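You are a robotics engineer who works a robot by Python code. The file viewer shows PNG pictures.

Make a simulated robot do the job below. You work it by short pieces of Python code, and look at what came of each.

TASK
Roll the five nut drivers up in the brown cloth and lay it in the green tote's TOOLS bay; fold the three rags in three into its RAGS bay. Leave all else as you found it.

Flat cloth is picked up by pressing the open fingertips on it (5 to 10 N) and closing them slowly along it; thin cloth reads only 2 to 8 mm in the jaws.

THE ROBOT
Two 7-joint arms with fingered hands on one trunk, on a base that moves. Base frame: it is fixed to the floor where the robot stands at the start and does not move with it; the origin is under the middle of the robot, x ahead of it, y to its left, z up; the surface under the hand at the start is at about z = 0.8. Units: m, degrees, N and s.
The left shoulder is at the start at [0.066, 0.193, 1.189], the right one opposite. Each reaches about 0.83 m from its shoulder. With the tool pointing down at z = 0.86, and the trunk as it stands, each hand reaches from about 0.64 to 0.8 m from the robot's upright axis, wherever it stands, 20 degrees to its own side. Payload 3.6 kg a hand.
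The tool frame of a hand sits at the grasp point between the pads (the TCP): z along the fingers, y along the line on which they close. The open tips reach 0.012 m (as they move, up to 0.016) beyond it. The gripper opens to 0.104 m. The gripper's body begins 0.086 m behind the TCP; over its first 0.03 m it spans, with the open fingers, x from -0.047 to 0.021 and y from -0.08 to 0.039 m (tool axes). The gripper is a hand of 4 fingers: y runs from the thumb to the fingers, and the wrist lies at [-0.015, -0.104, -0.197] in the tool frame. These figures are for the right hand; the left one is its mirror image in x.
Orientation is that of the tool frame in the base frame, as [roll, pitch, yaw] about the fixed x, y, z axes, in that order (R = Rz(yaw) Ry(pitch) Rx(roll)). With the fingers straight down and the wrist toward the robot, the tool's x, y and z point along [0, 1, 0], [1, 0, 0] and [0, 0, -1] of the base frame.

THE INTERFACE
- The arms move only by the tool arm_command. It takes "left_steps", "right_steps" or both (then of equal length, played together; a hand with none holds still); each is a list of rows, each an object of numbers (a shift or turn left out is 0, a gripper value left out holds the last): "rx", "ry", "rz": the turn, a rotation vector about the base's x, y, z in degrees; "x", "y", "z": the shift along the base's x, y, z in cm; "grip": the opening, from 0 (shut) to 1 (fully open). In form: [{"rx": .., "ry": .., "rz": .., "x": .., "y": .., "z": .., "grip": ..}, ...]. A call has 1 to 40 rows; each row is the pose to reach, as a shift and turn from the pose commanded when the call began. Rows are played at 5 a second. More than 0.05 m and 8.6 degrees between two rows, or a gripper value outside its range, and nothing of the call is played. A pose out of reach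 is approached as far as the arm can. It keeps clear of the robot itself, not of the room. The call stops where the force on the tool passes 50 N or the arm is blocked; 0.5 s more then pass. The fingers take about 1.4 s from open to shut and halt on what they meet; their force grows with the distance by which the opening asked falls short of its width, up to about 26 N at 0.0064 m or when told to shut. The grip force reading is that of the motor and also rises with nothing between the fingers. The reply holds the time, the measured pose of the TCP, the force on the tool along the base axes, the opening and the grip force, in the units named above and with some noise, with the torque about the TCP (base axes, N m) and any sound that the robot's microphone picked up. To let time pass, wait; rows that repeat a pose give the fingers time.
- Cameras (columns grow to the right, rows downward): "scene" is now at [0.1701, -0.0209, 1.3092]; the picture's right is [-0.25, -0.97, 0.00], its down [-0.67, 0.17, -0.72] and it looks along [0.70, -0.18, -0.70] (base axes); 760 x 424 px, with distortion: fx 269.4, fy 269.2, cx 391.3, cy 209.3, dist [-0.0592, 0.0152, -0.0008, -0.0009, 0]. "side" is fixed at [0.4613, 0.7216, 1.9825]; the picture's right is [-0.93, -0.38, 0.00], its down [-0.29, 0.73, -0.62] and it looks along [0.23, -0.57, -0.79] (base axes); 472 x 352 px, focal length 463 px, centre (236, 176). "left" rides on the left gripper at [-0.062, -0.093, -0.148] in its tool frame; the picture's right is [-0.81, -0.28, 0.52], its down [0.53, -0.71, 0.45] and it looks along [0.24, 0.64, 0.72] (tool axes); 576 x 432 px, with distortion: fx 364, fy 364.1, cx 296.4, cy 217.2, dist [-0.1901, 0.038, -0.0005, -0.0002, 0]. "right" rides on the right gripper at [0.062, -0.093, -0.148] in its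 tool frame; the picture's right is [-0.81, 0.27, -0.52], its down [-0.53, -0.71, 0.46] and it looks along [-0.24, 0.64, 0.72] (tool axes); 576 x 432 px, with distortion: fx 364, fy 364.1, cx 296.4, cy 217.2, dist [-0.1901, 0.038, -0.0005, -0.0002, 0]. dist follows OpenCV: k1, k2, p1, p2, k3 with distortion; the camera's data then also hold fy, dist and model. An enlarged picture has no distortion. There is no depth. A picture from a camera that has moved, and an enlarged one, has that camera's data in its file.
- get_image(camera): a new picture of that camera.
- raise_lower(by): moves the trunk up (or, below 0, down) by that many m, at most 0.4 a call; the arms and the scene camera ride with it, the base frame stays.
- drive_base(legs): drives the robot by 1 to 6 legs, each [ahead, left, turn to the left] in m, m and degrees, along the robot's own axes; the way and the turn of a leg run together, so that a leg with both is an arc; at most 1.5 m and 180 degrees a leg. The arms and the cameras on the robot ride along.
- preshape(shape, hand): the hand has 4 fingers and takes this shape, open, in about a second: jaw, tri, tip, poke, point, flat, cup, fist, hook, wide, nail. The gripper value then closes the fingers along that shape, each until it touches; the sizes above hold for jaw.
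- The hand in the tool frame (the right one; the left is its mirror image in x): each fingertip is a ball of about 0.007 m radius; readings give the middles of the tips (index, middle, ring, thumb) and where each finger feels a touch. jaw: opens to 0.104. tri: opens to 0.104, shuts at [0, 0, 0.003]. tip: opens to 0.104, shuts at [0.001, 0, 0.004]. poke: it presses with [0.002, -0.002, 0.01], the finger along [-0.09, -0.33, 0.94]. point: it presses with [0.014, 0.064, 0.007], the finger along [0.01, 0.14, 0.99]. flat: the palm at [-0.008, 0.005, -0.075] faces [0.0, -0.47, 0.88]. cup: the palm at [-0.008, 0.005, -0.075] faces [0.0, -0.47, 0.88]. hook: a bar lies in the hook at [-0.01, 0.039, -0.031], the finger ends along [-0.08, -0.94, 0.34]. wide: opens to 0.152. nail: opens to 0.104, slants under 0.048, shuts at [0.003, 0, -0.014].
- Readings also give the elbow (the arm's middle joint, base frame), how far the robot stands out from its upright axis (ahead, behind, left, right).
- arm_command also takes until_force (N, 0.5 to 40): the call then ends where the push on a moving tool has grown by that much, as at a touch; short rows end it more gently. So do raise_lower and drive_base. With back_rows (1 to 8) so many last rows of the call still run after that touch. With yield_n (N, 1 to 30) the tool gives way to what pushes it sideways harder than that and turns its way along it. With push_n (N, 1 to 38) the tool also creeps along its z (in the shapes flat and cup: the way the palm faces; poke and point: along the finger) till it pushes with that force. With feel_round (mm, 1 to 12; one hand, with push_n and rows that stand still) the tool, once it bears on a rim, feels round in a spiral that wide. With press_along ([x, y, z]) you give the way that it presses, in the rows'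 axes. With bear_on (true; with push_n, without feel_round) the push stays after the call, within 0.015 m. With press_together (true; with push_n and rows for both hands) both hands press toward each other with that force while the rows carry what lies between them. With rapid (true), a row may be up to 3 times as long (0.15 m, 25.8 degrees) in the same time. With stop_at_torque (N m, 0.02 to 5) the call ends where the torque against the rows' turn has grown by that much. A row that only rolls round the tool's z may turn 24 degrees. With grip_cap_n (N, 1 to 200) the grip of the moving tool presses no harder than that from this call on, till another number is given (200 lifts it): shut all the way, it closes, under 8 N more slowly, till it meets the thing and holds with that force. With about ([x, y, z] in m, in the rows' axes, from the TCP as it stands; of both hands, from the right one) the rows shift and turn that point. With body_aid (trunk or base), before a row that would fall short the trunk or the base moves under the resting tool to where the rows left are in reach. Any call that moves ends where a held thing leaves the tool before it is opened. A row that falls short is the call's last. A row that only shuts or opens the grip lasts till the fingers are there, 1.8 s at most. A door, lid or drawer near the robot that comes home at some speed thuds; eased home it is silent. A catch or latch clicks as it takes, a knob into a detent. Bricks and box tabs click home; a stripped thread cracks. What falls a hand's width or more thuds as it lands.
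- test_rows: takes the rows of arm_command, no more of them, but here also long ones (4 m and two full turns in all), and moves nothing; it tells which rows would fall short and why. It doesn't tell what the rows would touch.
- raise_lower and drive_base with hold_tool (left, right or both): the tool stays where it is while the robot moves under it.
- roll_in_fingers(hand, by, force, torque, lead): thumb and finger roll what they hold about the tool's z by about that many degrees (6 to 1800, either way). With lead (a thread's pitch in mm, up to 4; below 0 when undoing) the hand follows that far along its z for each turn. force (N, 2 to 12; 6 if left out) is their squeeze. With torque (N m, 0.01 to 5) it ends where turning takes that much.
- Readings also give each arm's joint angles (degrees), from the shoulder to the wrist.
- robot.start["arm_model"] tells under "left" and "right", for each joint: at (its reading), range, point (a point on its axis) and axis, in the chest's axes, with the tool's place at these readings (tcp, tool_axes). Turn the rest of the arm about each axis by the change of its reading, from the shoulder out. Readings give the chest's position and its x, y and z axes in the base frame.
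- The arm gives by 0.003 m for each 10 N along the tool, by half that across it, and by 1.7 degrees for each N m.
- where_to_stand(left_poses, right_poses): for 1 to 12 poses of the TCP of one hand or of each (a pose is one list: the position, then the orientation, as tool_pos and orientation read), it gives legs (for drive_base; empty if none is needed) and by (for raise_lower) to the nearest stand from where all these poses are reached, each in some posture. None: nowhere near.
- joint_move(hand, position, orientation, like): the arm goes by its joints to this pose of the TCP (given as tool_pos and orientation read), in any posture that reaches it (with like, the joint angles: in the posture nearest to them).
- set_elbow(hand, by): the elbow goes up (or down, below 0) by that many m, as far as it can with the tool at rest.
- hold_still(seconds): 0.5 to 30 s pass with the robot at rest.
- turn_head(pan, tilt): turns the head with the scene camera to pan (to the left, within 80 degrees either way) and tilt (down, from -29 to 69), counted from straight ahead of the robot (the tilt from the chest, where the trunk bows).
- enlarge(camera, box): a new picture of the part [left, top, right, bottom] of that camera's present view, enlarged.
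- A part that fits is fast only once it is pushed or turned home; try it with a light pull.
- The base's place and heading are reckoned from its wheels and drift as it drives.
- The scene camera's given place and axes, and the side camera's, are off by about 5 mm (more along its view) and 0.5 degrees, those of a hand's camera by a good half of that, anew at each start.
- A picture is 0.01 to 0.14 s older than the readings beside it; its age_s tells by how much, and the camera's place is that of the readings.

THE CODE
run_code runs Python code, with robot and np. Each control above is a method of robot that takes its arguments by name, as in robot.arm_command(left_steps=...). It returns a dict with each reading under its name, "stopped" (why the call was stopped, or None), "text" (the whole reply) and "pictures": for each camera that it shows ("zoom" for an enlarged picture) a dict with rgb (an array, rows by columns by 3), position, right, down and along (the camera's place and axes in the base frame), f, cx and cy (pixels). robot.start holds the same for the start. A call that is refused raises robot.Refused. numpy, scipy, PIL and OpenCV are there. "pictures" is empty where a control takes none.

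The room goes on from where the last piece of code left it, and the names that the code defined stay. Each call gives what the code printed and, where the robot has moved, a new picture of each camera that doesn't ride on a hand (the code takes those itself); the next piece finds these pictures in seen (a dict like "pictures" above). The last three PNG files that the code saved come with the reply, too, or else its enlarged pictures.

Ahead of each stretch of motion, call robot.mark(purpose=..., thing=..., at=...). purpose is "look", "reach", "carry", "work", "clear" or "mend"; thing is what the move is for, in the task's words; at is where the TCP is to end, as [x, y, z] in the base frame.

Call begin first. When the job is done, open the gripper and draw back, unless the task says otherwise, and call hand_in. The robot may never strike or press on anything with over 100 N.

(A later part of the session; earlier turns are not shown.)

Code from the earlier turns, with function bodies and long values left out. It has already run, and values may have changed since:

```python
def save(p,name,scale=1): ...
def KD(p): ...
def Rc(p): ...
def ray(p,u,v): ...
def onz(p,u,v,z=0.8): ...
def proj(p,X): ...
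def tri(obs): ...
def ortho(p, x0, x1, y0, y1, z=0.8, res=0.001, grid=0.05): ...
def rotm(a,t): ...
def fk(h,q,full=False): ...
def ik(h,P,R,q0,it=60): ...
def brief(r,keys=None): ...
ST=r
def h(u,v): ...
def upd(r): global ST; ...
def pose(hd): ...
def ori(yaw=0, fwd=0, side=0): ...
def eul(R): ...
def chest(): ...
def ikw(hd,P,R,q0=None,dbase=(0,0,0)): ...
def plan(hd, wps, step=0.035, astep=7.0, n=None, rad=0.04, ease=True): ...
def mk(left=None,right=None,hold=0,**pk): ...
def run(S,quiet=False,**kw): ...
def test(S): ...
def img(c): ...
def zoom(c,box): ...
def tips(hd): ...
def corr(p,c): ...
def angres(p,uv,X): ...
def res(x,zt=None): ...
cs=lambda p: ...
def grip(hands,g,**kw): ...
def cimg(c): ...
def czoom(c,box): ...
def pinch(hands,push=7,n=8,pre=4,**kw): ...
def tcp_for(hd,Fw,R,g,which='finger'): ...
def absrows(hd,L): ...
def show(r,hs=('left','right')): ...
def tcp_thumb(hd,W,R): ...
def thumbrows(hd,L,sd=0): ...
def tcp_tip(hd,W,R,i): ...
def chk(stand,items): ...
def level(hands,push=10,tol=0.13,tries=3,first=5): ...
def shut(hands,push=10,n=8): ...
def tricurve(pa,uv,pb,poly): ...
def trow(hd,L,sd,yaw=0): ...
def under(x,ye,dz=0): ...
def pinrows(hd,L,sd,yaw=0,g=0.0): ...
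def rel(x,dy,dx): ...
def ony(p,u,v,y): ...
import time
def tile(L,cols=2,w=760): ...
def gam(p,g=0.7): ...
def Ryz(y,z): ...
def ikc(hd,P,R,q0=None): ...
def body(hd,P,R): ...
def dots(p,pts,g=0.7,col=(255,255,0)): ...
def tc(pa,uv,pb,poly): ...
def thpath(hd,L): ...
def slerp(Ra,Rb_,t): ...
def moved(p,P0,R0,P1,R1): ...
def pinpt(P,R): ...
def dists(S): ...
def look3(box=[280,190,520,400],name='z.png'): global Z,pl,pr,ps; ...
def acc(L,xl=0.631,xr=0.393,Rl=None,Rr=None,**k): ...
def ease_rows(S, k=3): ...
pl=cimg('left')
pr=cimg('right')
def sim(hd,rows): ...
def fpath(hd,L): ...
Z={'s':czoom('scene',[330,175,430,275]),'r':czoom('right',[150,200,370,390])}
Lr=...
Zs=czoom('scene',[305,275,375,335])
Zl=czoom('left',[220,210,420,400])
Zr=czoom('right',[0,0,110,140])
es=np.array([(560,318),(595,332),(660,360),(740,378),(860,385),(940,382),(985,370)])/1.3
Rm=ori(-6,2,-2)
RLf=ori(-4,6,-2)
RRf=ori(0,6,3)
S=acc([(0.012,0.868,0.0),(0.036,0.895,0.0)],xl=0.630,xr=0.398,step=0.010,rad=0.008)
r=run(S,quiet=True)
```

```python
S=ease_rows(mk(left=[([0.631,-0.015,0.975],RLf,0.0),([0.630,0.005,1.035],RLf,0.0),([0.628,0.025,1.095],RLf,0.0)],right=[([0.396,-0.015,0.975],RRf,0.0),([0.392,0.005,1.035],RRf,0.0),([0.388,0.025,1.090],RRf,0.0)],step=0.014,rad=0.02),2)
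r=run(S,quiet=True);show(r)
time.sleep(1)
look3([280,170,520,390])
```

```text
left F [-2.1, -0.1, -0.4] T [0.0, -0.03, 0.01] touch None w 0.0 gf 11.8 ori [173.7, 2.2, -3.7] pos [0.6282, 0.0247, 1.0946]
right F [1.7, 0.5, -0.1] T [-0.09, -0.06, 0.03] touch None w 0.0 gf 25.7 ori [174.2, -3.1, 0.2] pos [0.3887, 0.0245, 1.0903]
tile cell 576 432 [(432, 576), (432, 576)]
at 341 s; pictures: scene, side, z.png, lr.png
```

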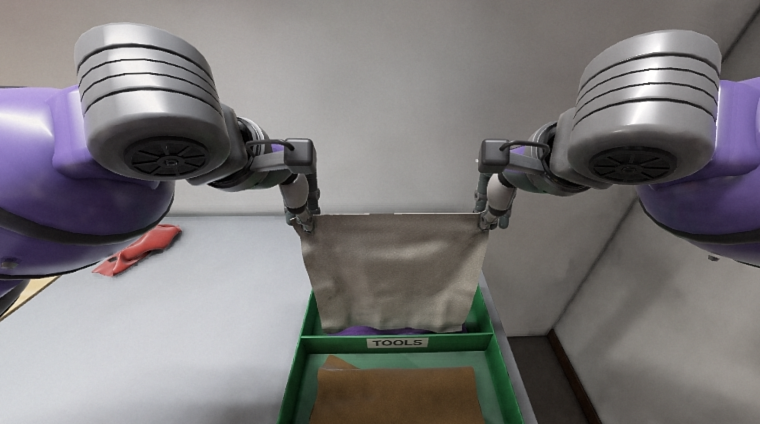

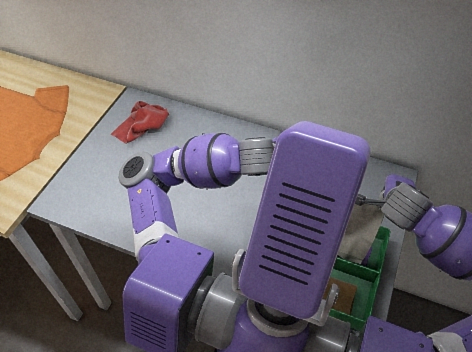

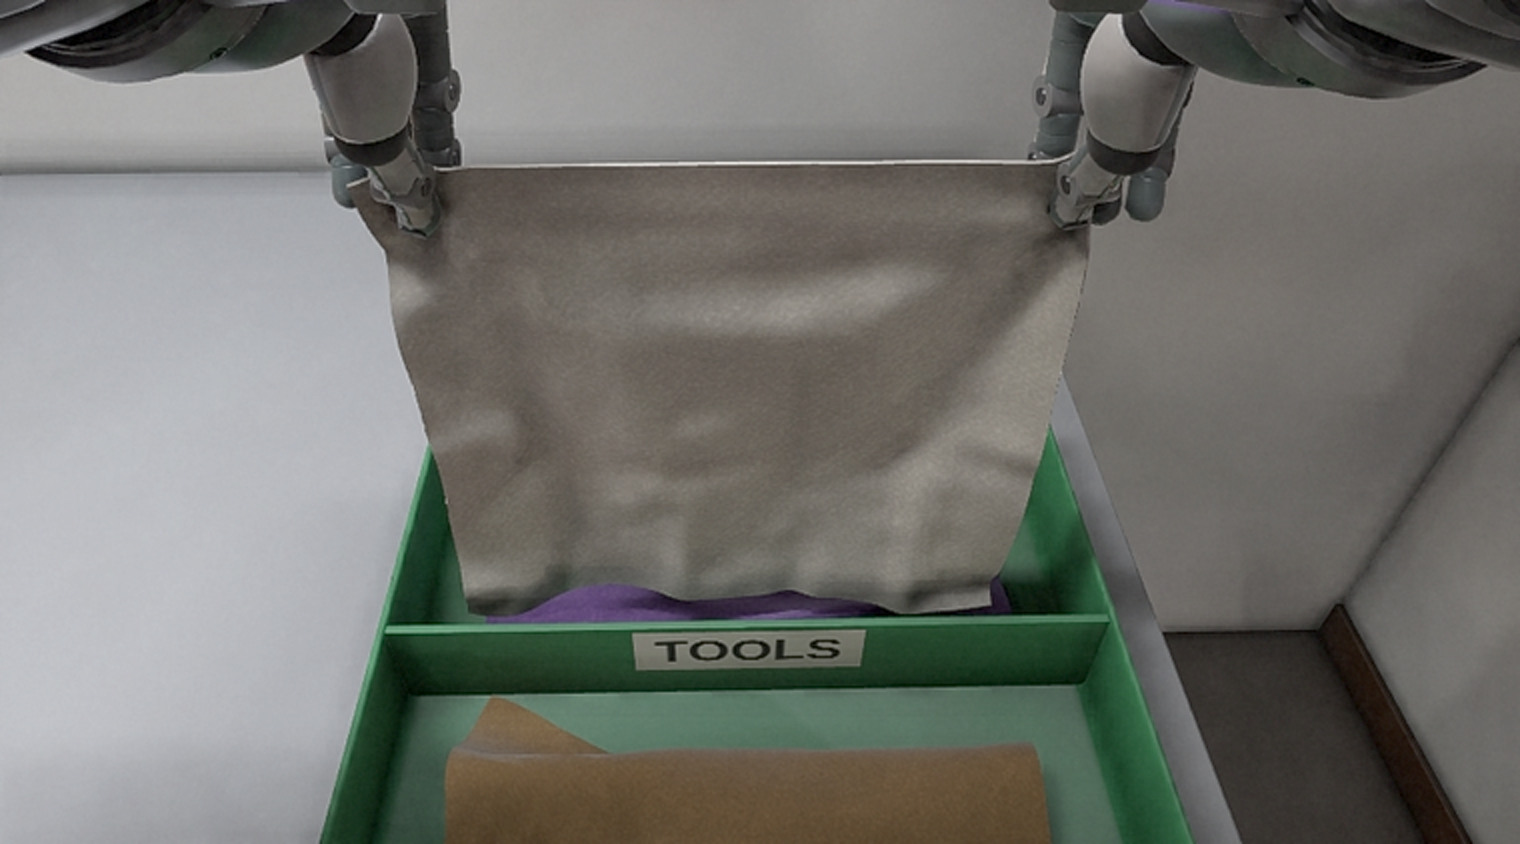

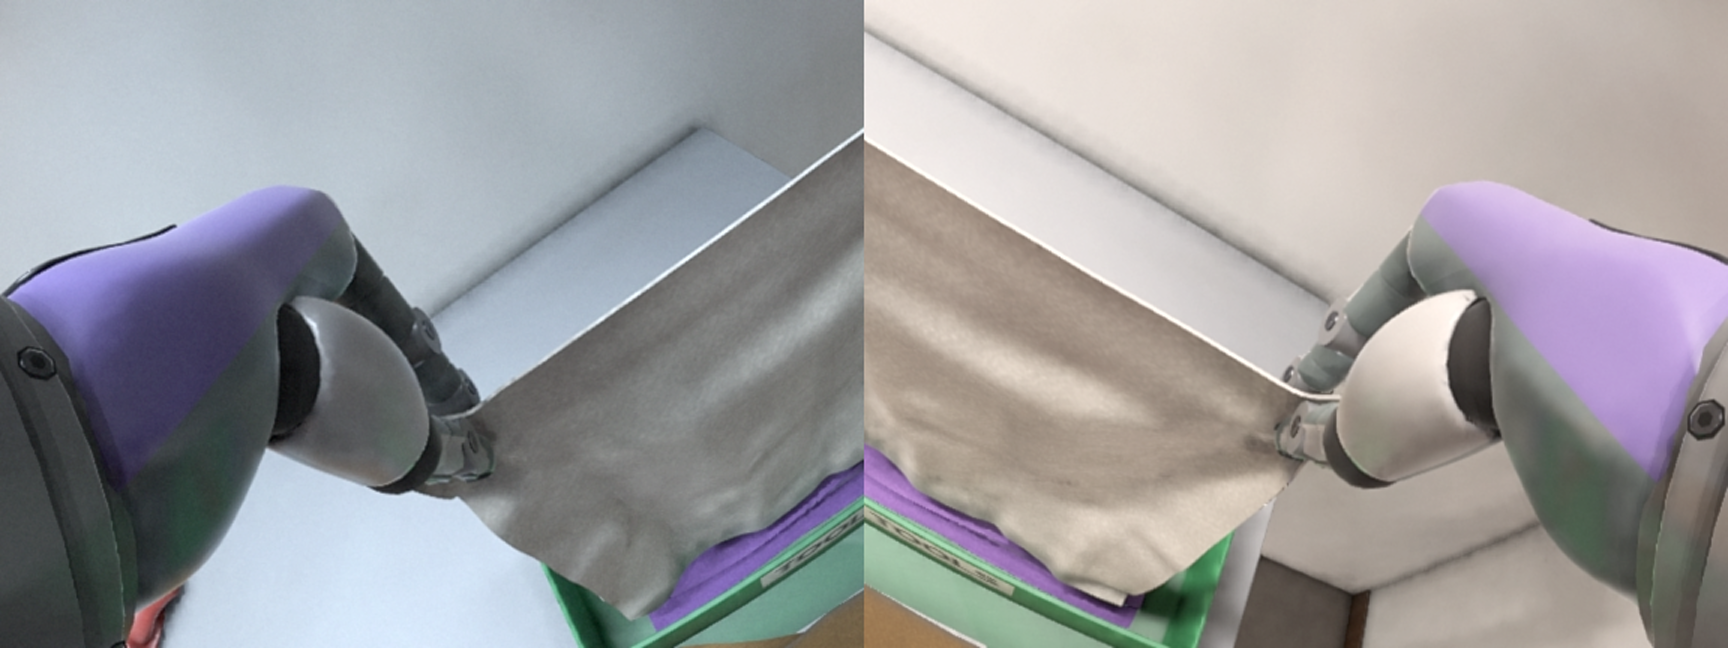

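```python
robot.mark(purpose='work',thing='white rag, fold in three into the RAGS bay',at=[0.627,-0.015,0.842])
S=acc([(0.056,1.080,0,-0.004),(0.055,1.064,0,-0.004),(0.030,1.054,0,-0.004),(-0.027,0.998,0,-0.004)],xl=0.627,xr=0.389,step=0.0105,rad=0.010)
r=run(S,quiet=True);show(r)
look3()
```

```text
left F [-0.5, -0.2, 0.1] T [0.05, 0.01, -0.01] touch None w 0.0 gf 12.5 ori [174.2, 1.7, -4.2] pos [0.6266, -0.0268, 0.9981]
right F [0.4, 0.8, 0.0] T [-0.11, -0.05, 0.02] touch None w 0.0 gf 26.3 ori [173.9, -3.0, 0.3] pos [0.389, -0.0266, 0.9938]
tile cell 576 432 [(432, 576), (432, 576)]
at 345 s; pictures: scene, side, z.png, lr.png
```

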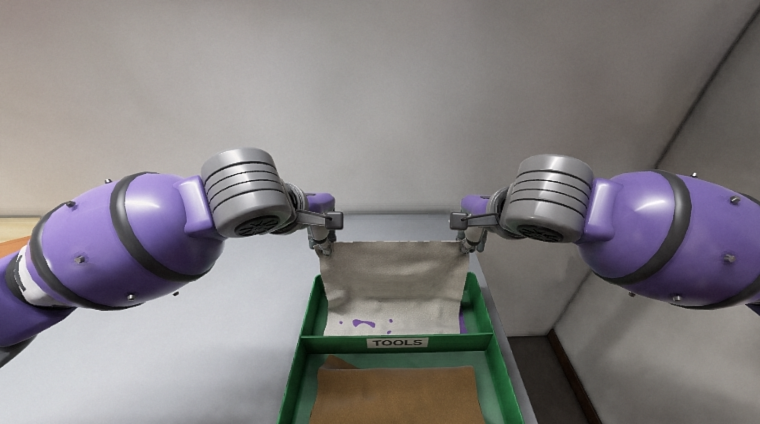

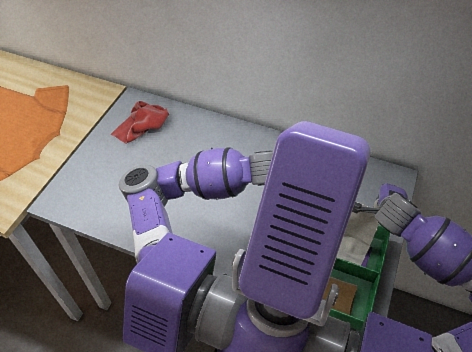

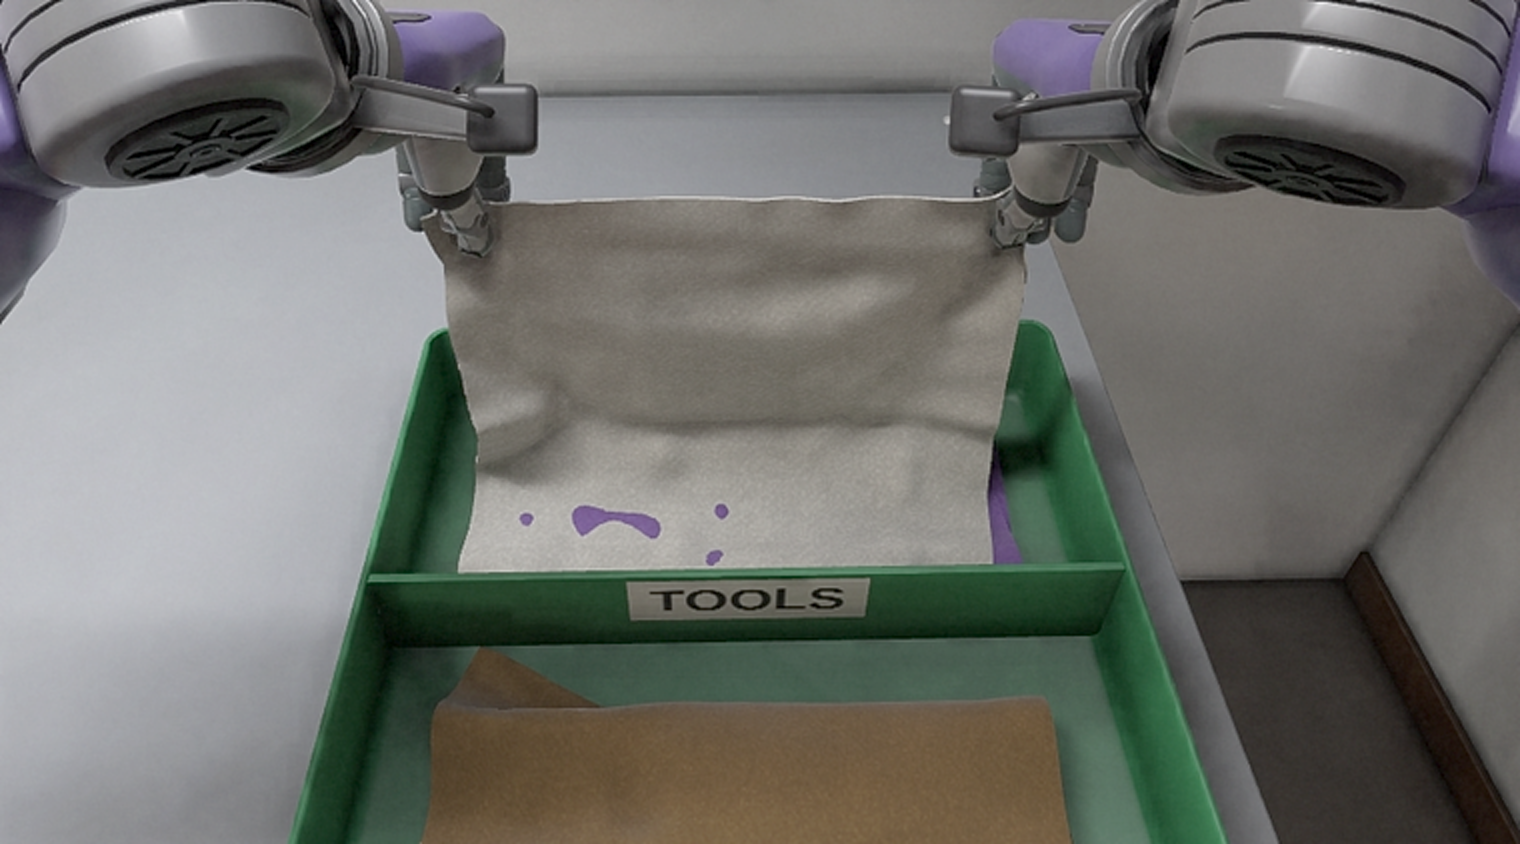

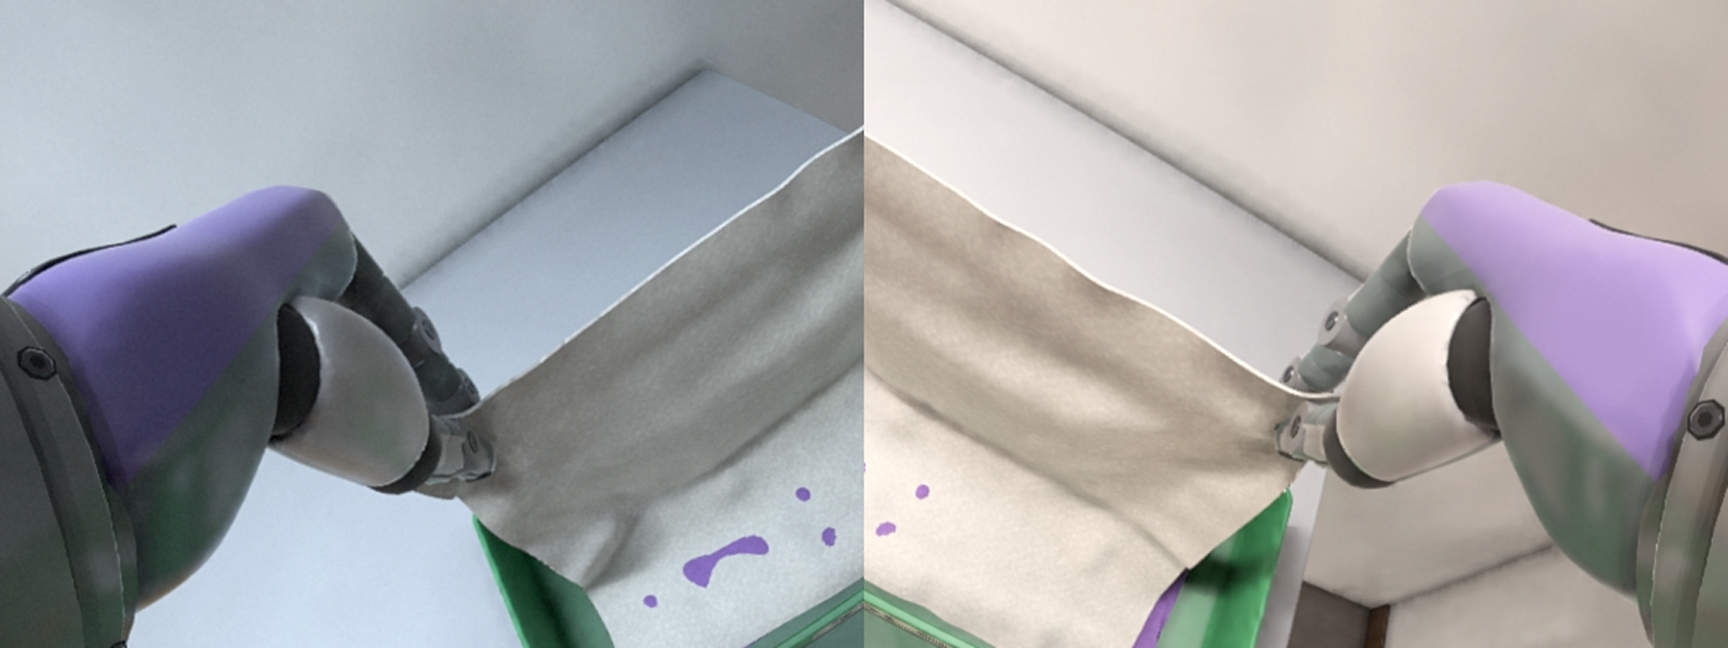

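```python
print('left bend',tri([(Z['s'],477/2,470/2),(pl,585/1.5,588/1.5)]),'right bend',tri([(Z['s'],992/2,445/2),(pr,(1187-864)/1.5,568/1.5)]))
print('spots',[np.round(tri([(Z['s'],a/2,b/2),(pl,c/1.5,d/1.5)])[0],3) for a,b,c,d in ((526,519,650,601),(721,511,803,494),(714,557,829,537))],np.round(tri([(pl,803/1.5,494/1.5),(pr,(922-864)/1.5,491/1.5)])[0],3))
print('mid bend',[np.round(onz(Z['s'],u/2,v/2,0.828),3) for u,v in ((560,415),(700,425),(850,425))])
Zl=czoom('left',[400,330,576,432]);Zr=czoom('right',[0,340,240,432]);save(tile([gam(Zl,1.3),gam(Zr,1.3)]),'z.png',1.3)
```

```text
left bend (array([ 0.6494, -0.0166,  0.8212]), [0.0006, 0.0006]) right bend (array([ 0.371 , -0.0234,  0.8346]), [0.0016, 0.0016])
spots [array([0.621, 0.005, 0.81 ]), array([0.518, 0.   , 0.81 ]), array([0.522, 0.028, 0.814])] [ 0.517 -0.001  0.806]
mid bend [array([ 0.608, -0.047,  0.828]), array([ 0.53 , -0.04 ,  0.828]), array([ 0.447, -0.04 ,  0.828])]
tile cell 576 435 [(435, 576), (435, 576)]
at 345 s; pictures: z.png
```

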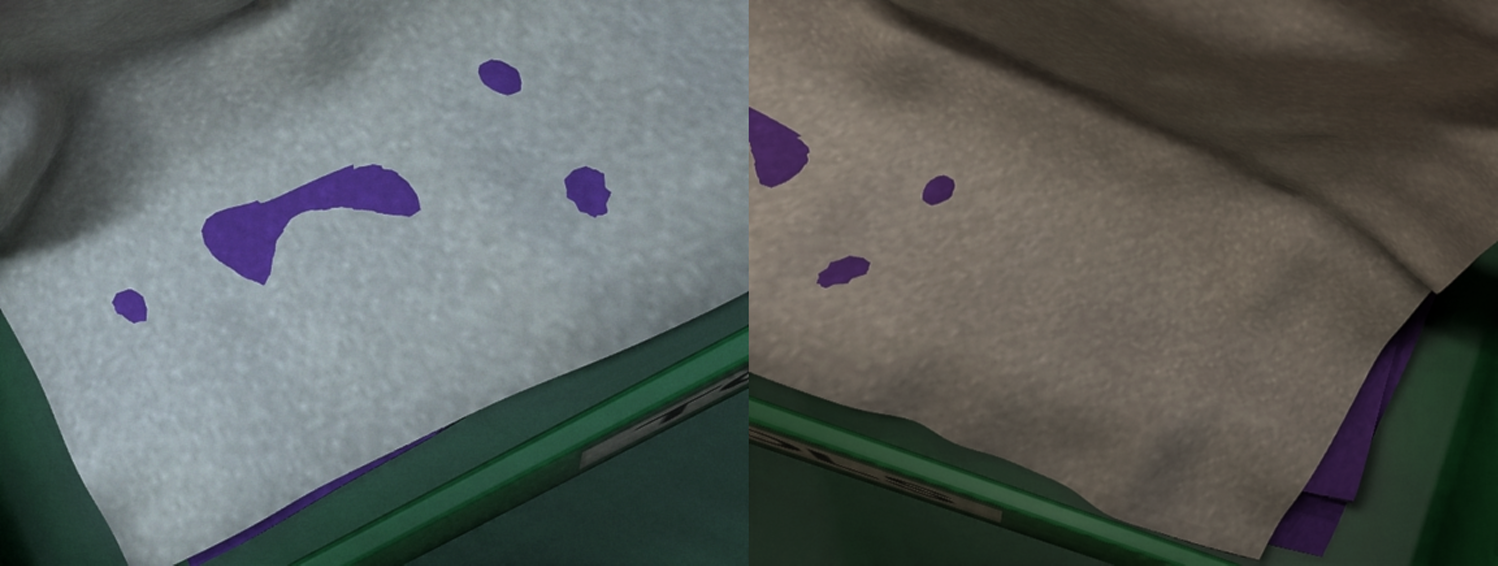

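```python
S=acc([(-0.037,0.987,0.009,0.000),(-0.024,0.972,0.008,-0.001),(0.050,0.896,0.002,-0.004),(0.048,0.884,0.002,-0.004),(0.030,0.866,0.002,-0.004),(-0.012,0.840,0.002,-0.003)],xl=0.627,xr=0.389,step=0.0105,rad=0.008,Rl=ori(-4,4,-2),Rr=ori(0,4,3))
print(len(S['left_steps']))
r=run(S,quiet=True);show(r)
look3()
```

```text
23
left F [-1.0, 0.0, 0.0] T [0.0, 0.03, 0.0] touch None w 0.0 gf 12.2 ori [175.9, 2.3, -4.6] pos [0.6274, -0.0123, 0.8406]
right F [1.2, 0.5, 0.0] T [-0.08, -0.04, 0.01] touch None w 0.0 gf 25.7 ori [175.9, -3.1, 0.2] pos [0.3888, -0.0104, 0.8371]
tile cell 576 432 [(432, 576), (432, 576)]
at 350 s; pictures: scene, side, z.png, lr.png
```

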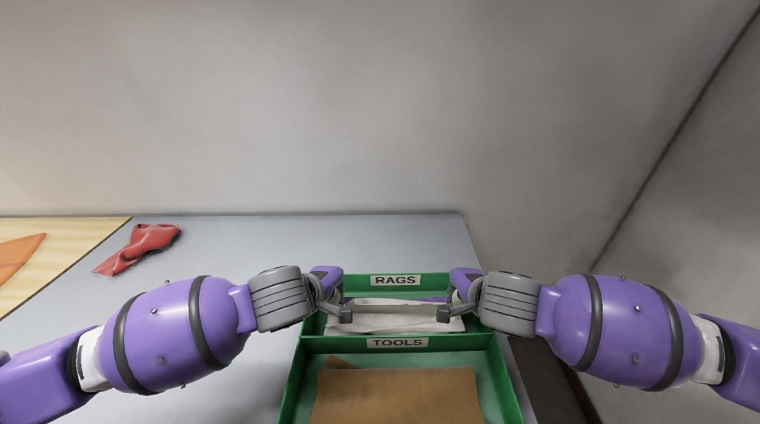

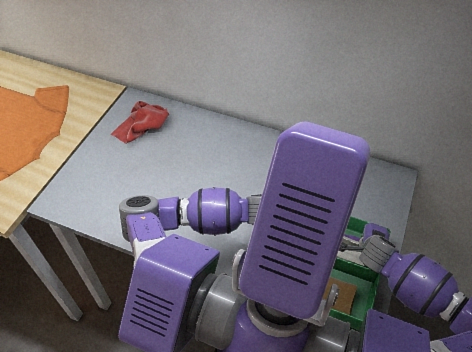

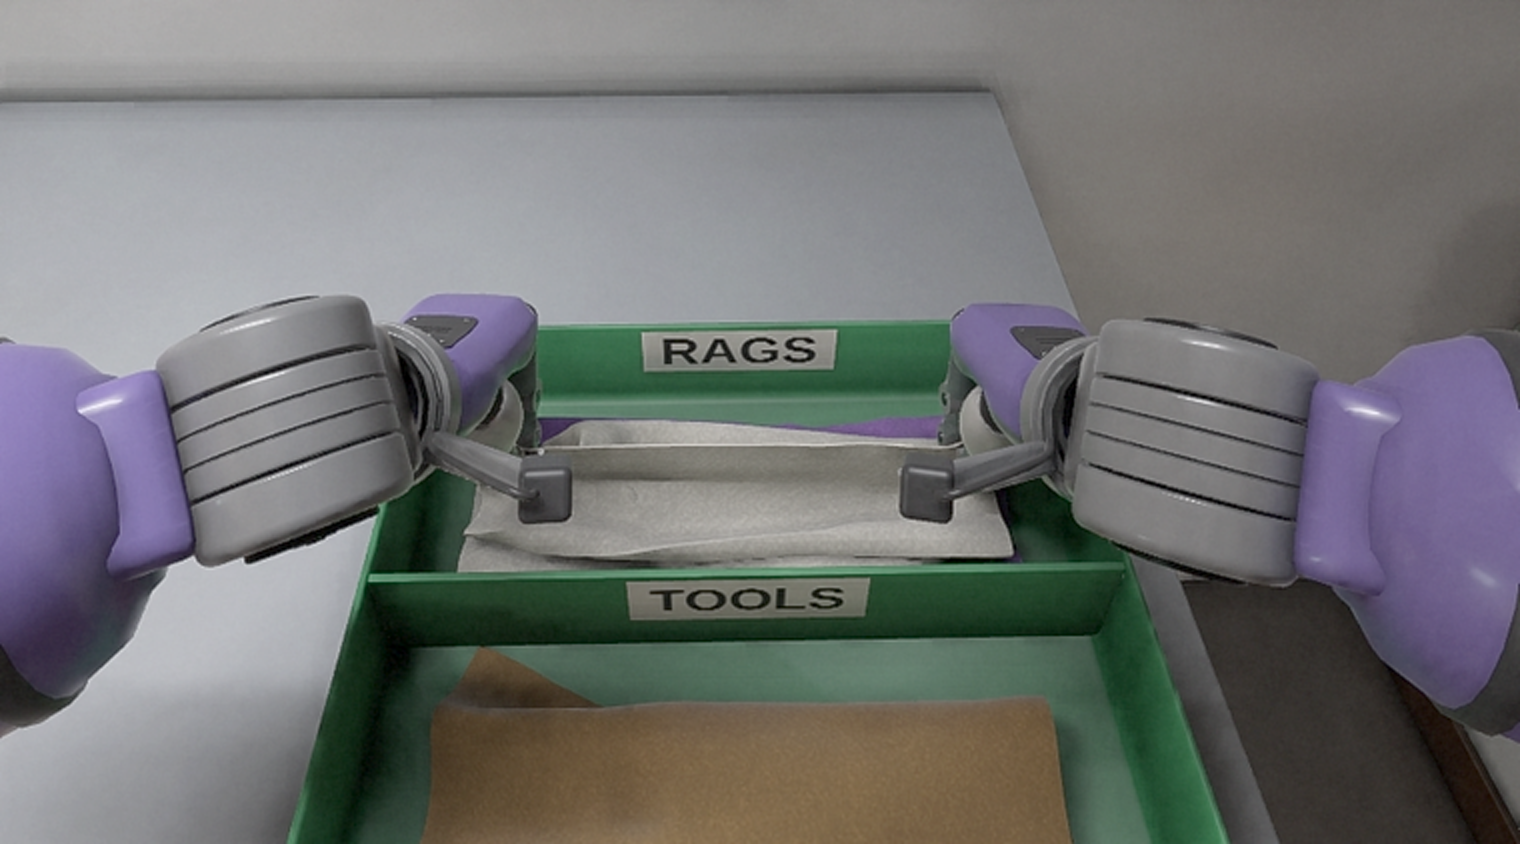

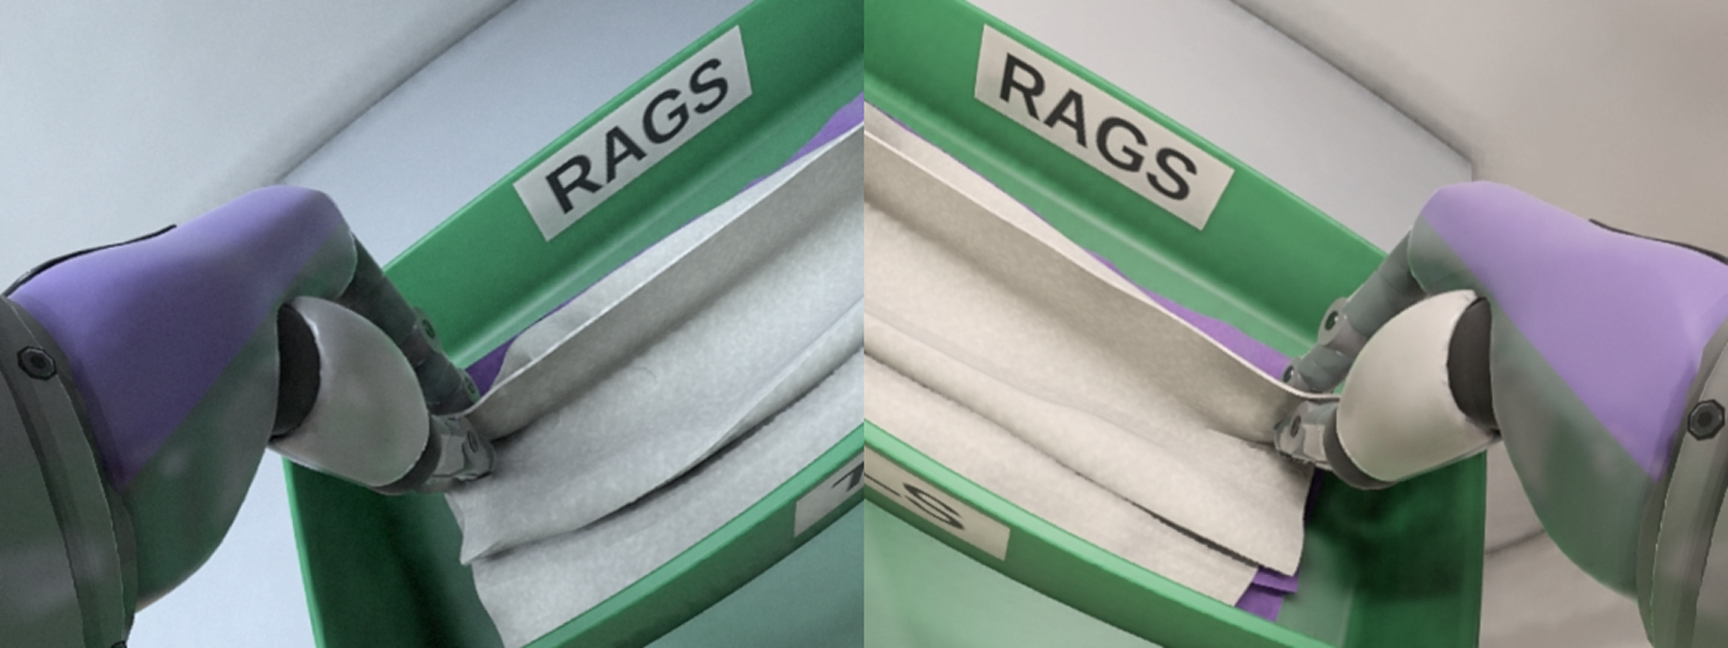

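```python
print('fold2',[np.round(tri([(Z['s'],466/2,535/2),(pl,466/1.5,564/1.5)])[0],3),np.round(tri([(Z['s'],1013/2,556/2),(pr,(1299-864)/1.5,574/1.5)])[0],3)],[np.round(onz(Z['s'],u/2,v/2,0.82),3) for u,v in ((560,556),(700,560),(850,555))])
print('fold1',[np.round(onz(Z['s'],u/2,v/2,0.824),3) for u,v in ((545,442),(580,423),(700,423),(820,432),(930,438))])
print('top',tc(pl,(700/1.5,240/1.5),Z['s'],[(280,223),(360,222),(460,222)]),tc(pr,((1100-864)/1.5,272/1.5),Z['s'],[(280,223),(360,222),(470,222)]))
print('bottom',[np.round(onz(pl,u/1.5,v/1.5,0.81),3) for u,v in ((505,645),(700,525))],np.round(onz(pr,(1237-864)/1.5,603/1.5,0.81),3))
```

```text
fold2 [array([0.647, 0.023, 0.824]), array([0.372, 0.033, 0.827])] [array([0.599, 0.031, 0.82 ]), array([0.528, 0.033, 0.82 ]), array([0.453, 0.03 , 0.82 ])]
fold1 [array([ 0.615, -0.032,  0.824]), array([ 0.597, -0.044,  0.824]), array([ 0.53 , -0.044,  0.824]), array([ 0.463, -0.039,  0.824]), array([ 0.403, -0.035,  0.824])]
top (array([ 0.5311, -0.0097,  0.8546]), 0.0) (array([ 0.4664, -0.0079,  0.8576]), 0.0)
bottom [array([0.65 , 0.048, 0.81 ]), array([0.578, 0.046, 0.81 ])] [0.381 0.043 0.81 ]
at 350 s; pictures: none, as the robot has not moved
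```

```python
robot.mark(purpose='clear',thing='white rag in the RAGS bay',at=[0.627,-0.03,0.93])
rows=((-0.5,-0.3,0.0),(-1.0,-0.4,0.08),(-1.5,-0.4,0.15),(-2.1,-0.2,0.16),(-2.5,0.5,0.16),(-2.5,1.8,0.16),(-2.2,4.0,0.18),(-1.6,6.8,0.22),(-1.0,9.0,0.26))
S={k+'_steps':[dict(x=0,y=y,z=z,grip=g) for y,z,g in rows] for k in ('left','right')}
r=run(S,quiet=True);show(r)
look3()
```

```text
left F [0.3, 0.2, 0.1] T [-0.04, 0.02, 0.0] touch None w 0.0259 gf 0.0 ori [175.8, 2.3, -4.5] pos [0.6272, -0.0213, 0.9307]
right F [-0.2, 0.4, -0.4] T [-0.11, -0.05, 0.02] touch None w 0.0274 gf 0.0 ori [175.8, -3.0, 0.1] pos [0.3881, -0.0196, 0.9267]
tile cell 576 432 [(432, 576), (432, 576)]
at 352 s; pictures: scene, side, z.png, lr.png
```

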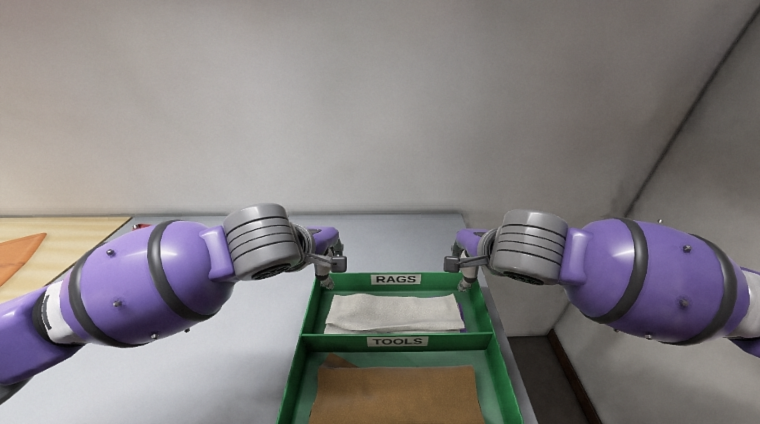

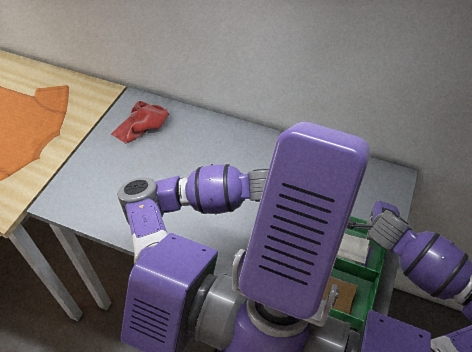

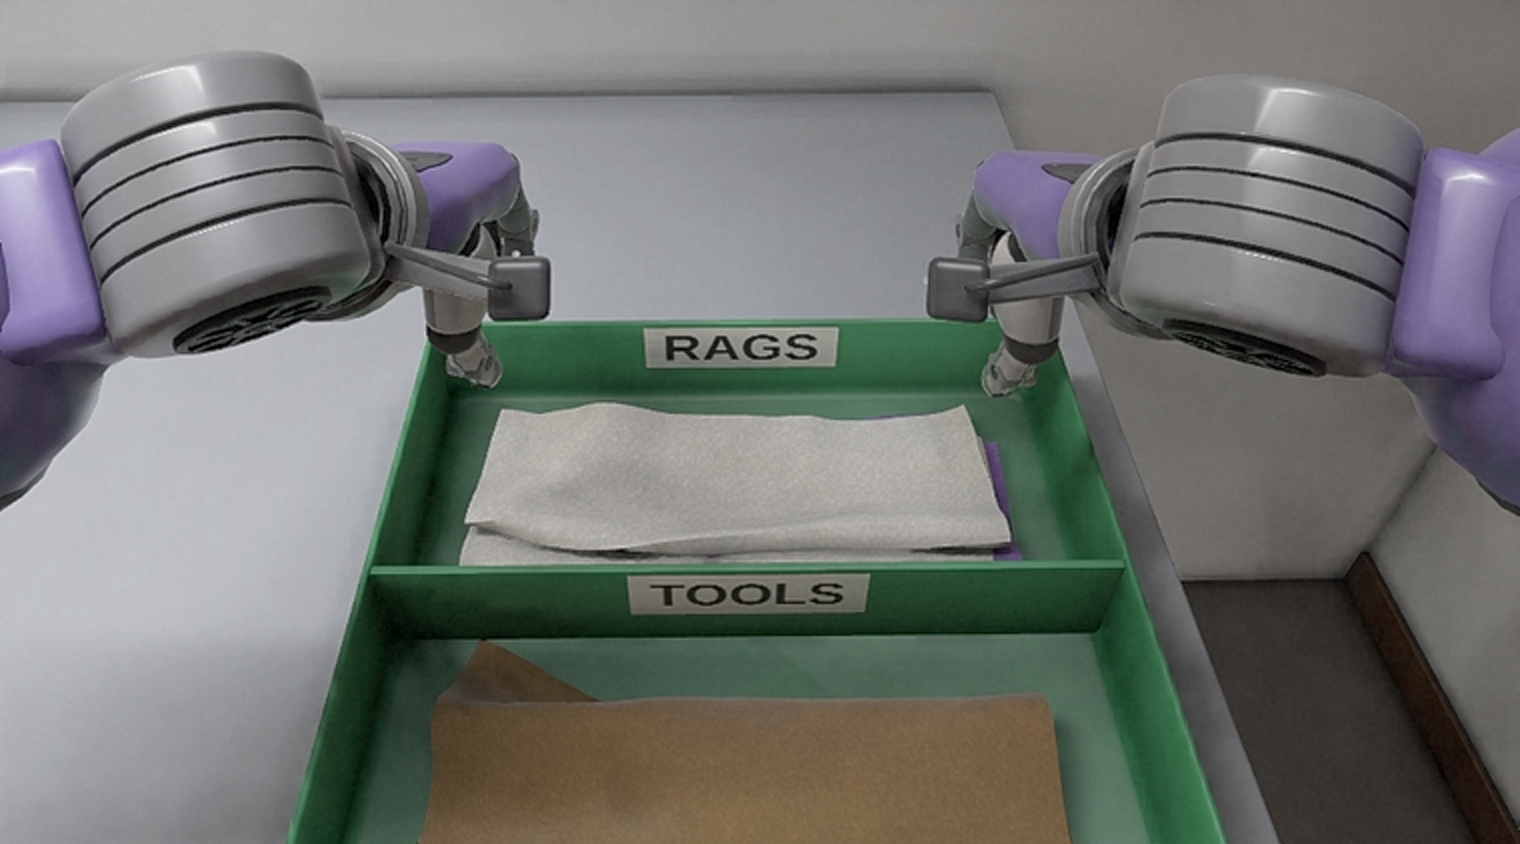

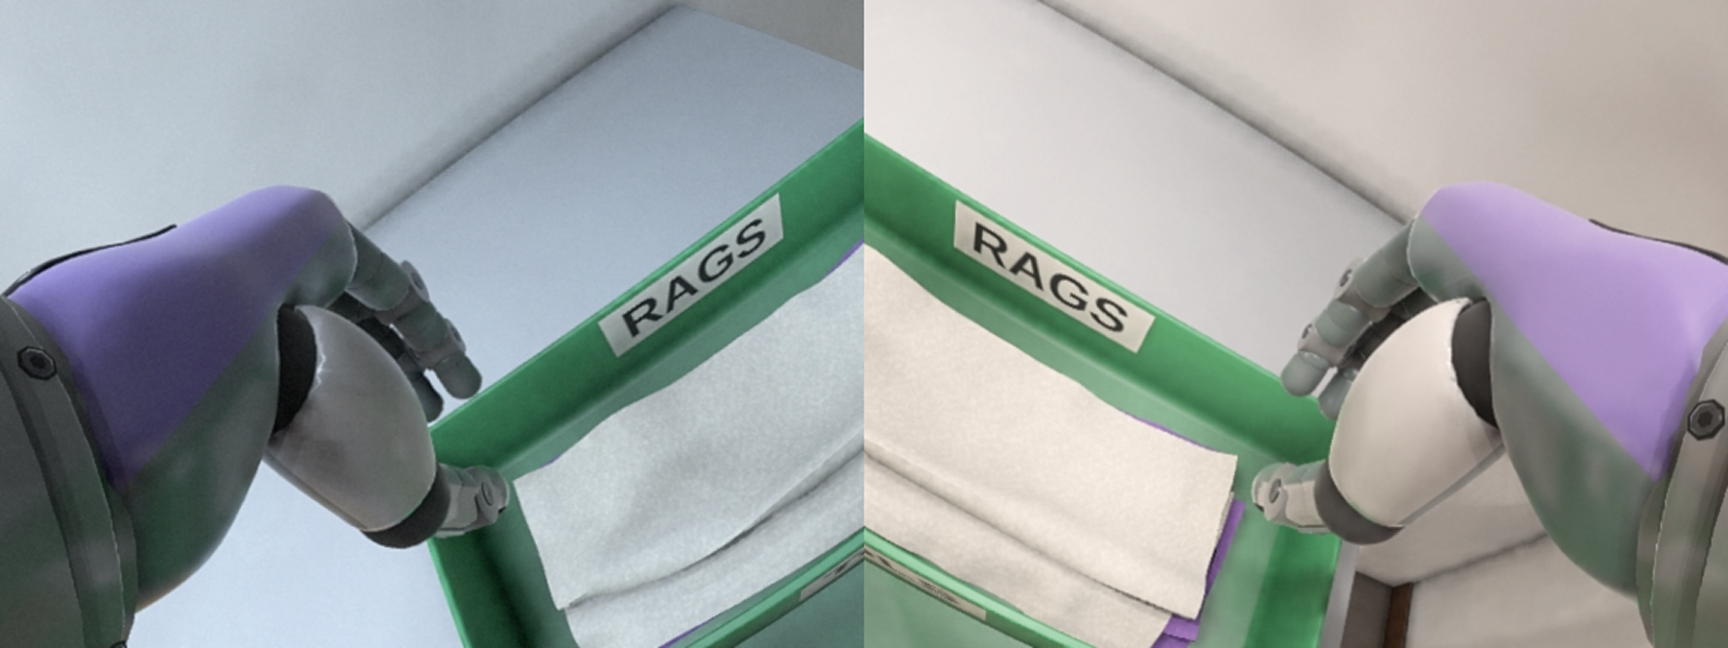

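```python
print('white top edge',[np.round(onz(Z['s'],u/2,v/2,0.82),3) for u,v in ((501,409),(610,403),(700,414),(850,420),(964,406))])
print('divider',np.round(onz(Z['s'],371/2,569/2,0.865),3),np.round(onz(Z['s'],1124/2,563/2,0.865),3))
RS=czoom('side',[103,94,177,150]);save(gam(RS,0.8),'r.png',3)
for uv in ((60,250),(160,305),(400,125),(230,50)):print(uv,np.round(onz(RS,*uv,0.803),3))
```

```text
white top edge [array([ 0.644, -0.056,  0.82 ]), array([ 0.582, -0.06 ,  0.82 ]), array([ 0.53 , -0.053,  0.82 ]), array([ 0.445, -0.049,  0.82 ]), array([ 0.379, -0.059,  0.82 ])]
divider [0.676 0.063 0.865] [0.334 0.059 0.865]
(60, 250) [ 1.279 -0.148  0.803]
(160, 305) [ 1.207 -0.132  0.803]
(400, 125) [ 1.149 -0.306  0.803]
(230, 50) [ 1.271 -0.324  0.803]
at 352 s; pictures: r.png
```

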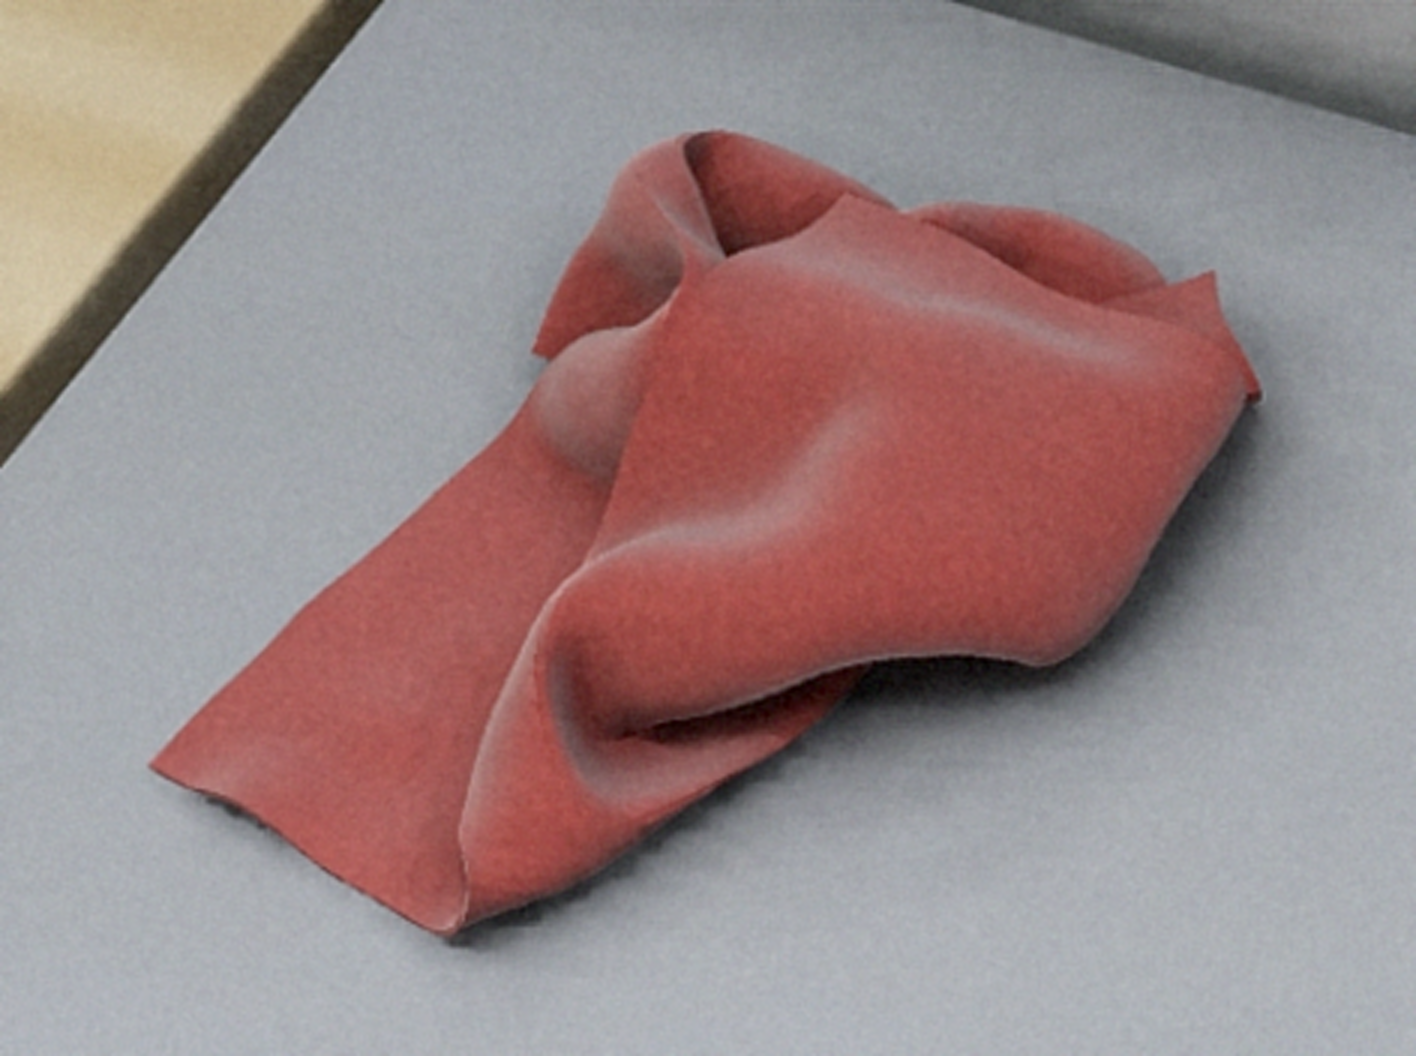

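```python
robot.mark(purpose='reach',thing='red rag, its top corner',at=[1.22,-0.28,0.84])
r=upd(robot.drive_base(legs=[[0.030,0.569,0]]));brief(r,());print(r['stopped'],r['robot x, y, heading'])
ps=cimg('scene');save(ps,'s.png',2)
pl=cimg('left');pr=cimg('right');save(tile([pl,pr]),'lr.png',1.5)
```

```text
time_s=357.3; stopped=None; robot x, y, heading=[1.0782, 0.4725, -89.2]; chest position=[1.0796, 0.422, 1.1969]
None [1.0782, 0.4725, -89.2]
tile cell 576 432 [(432, 576), (432, 576)]
at 357 s; pictures: scene, side, s.png, lr.png
```

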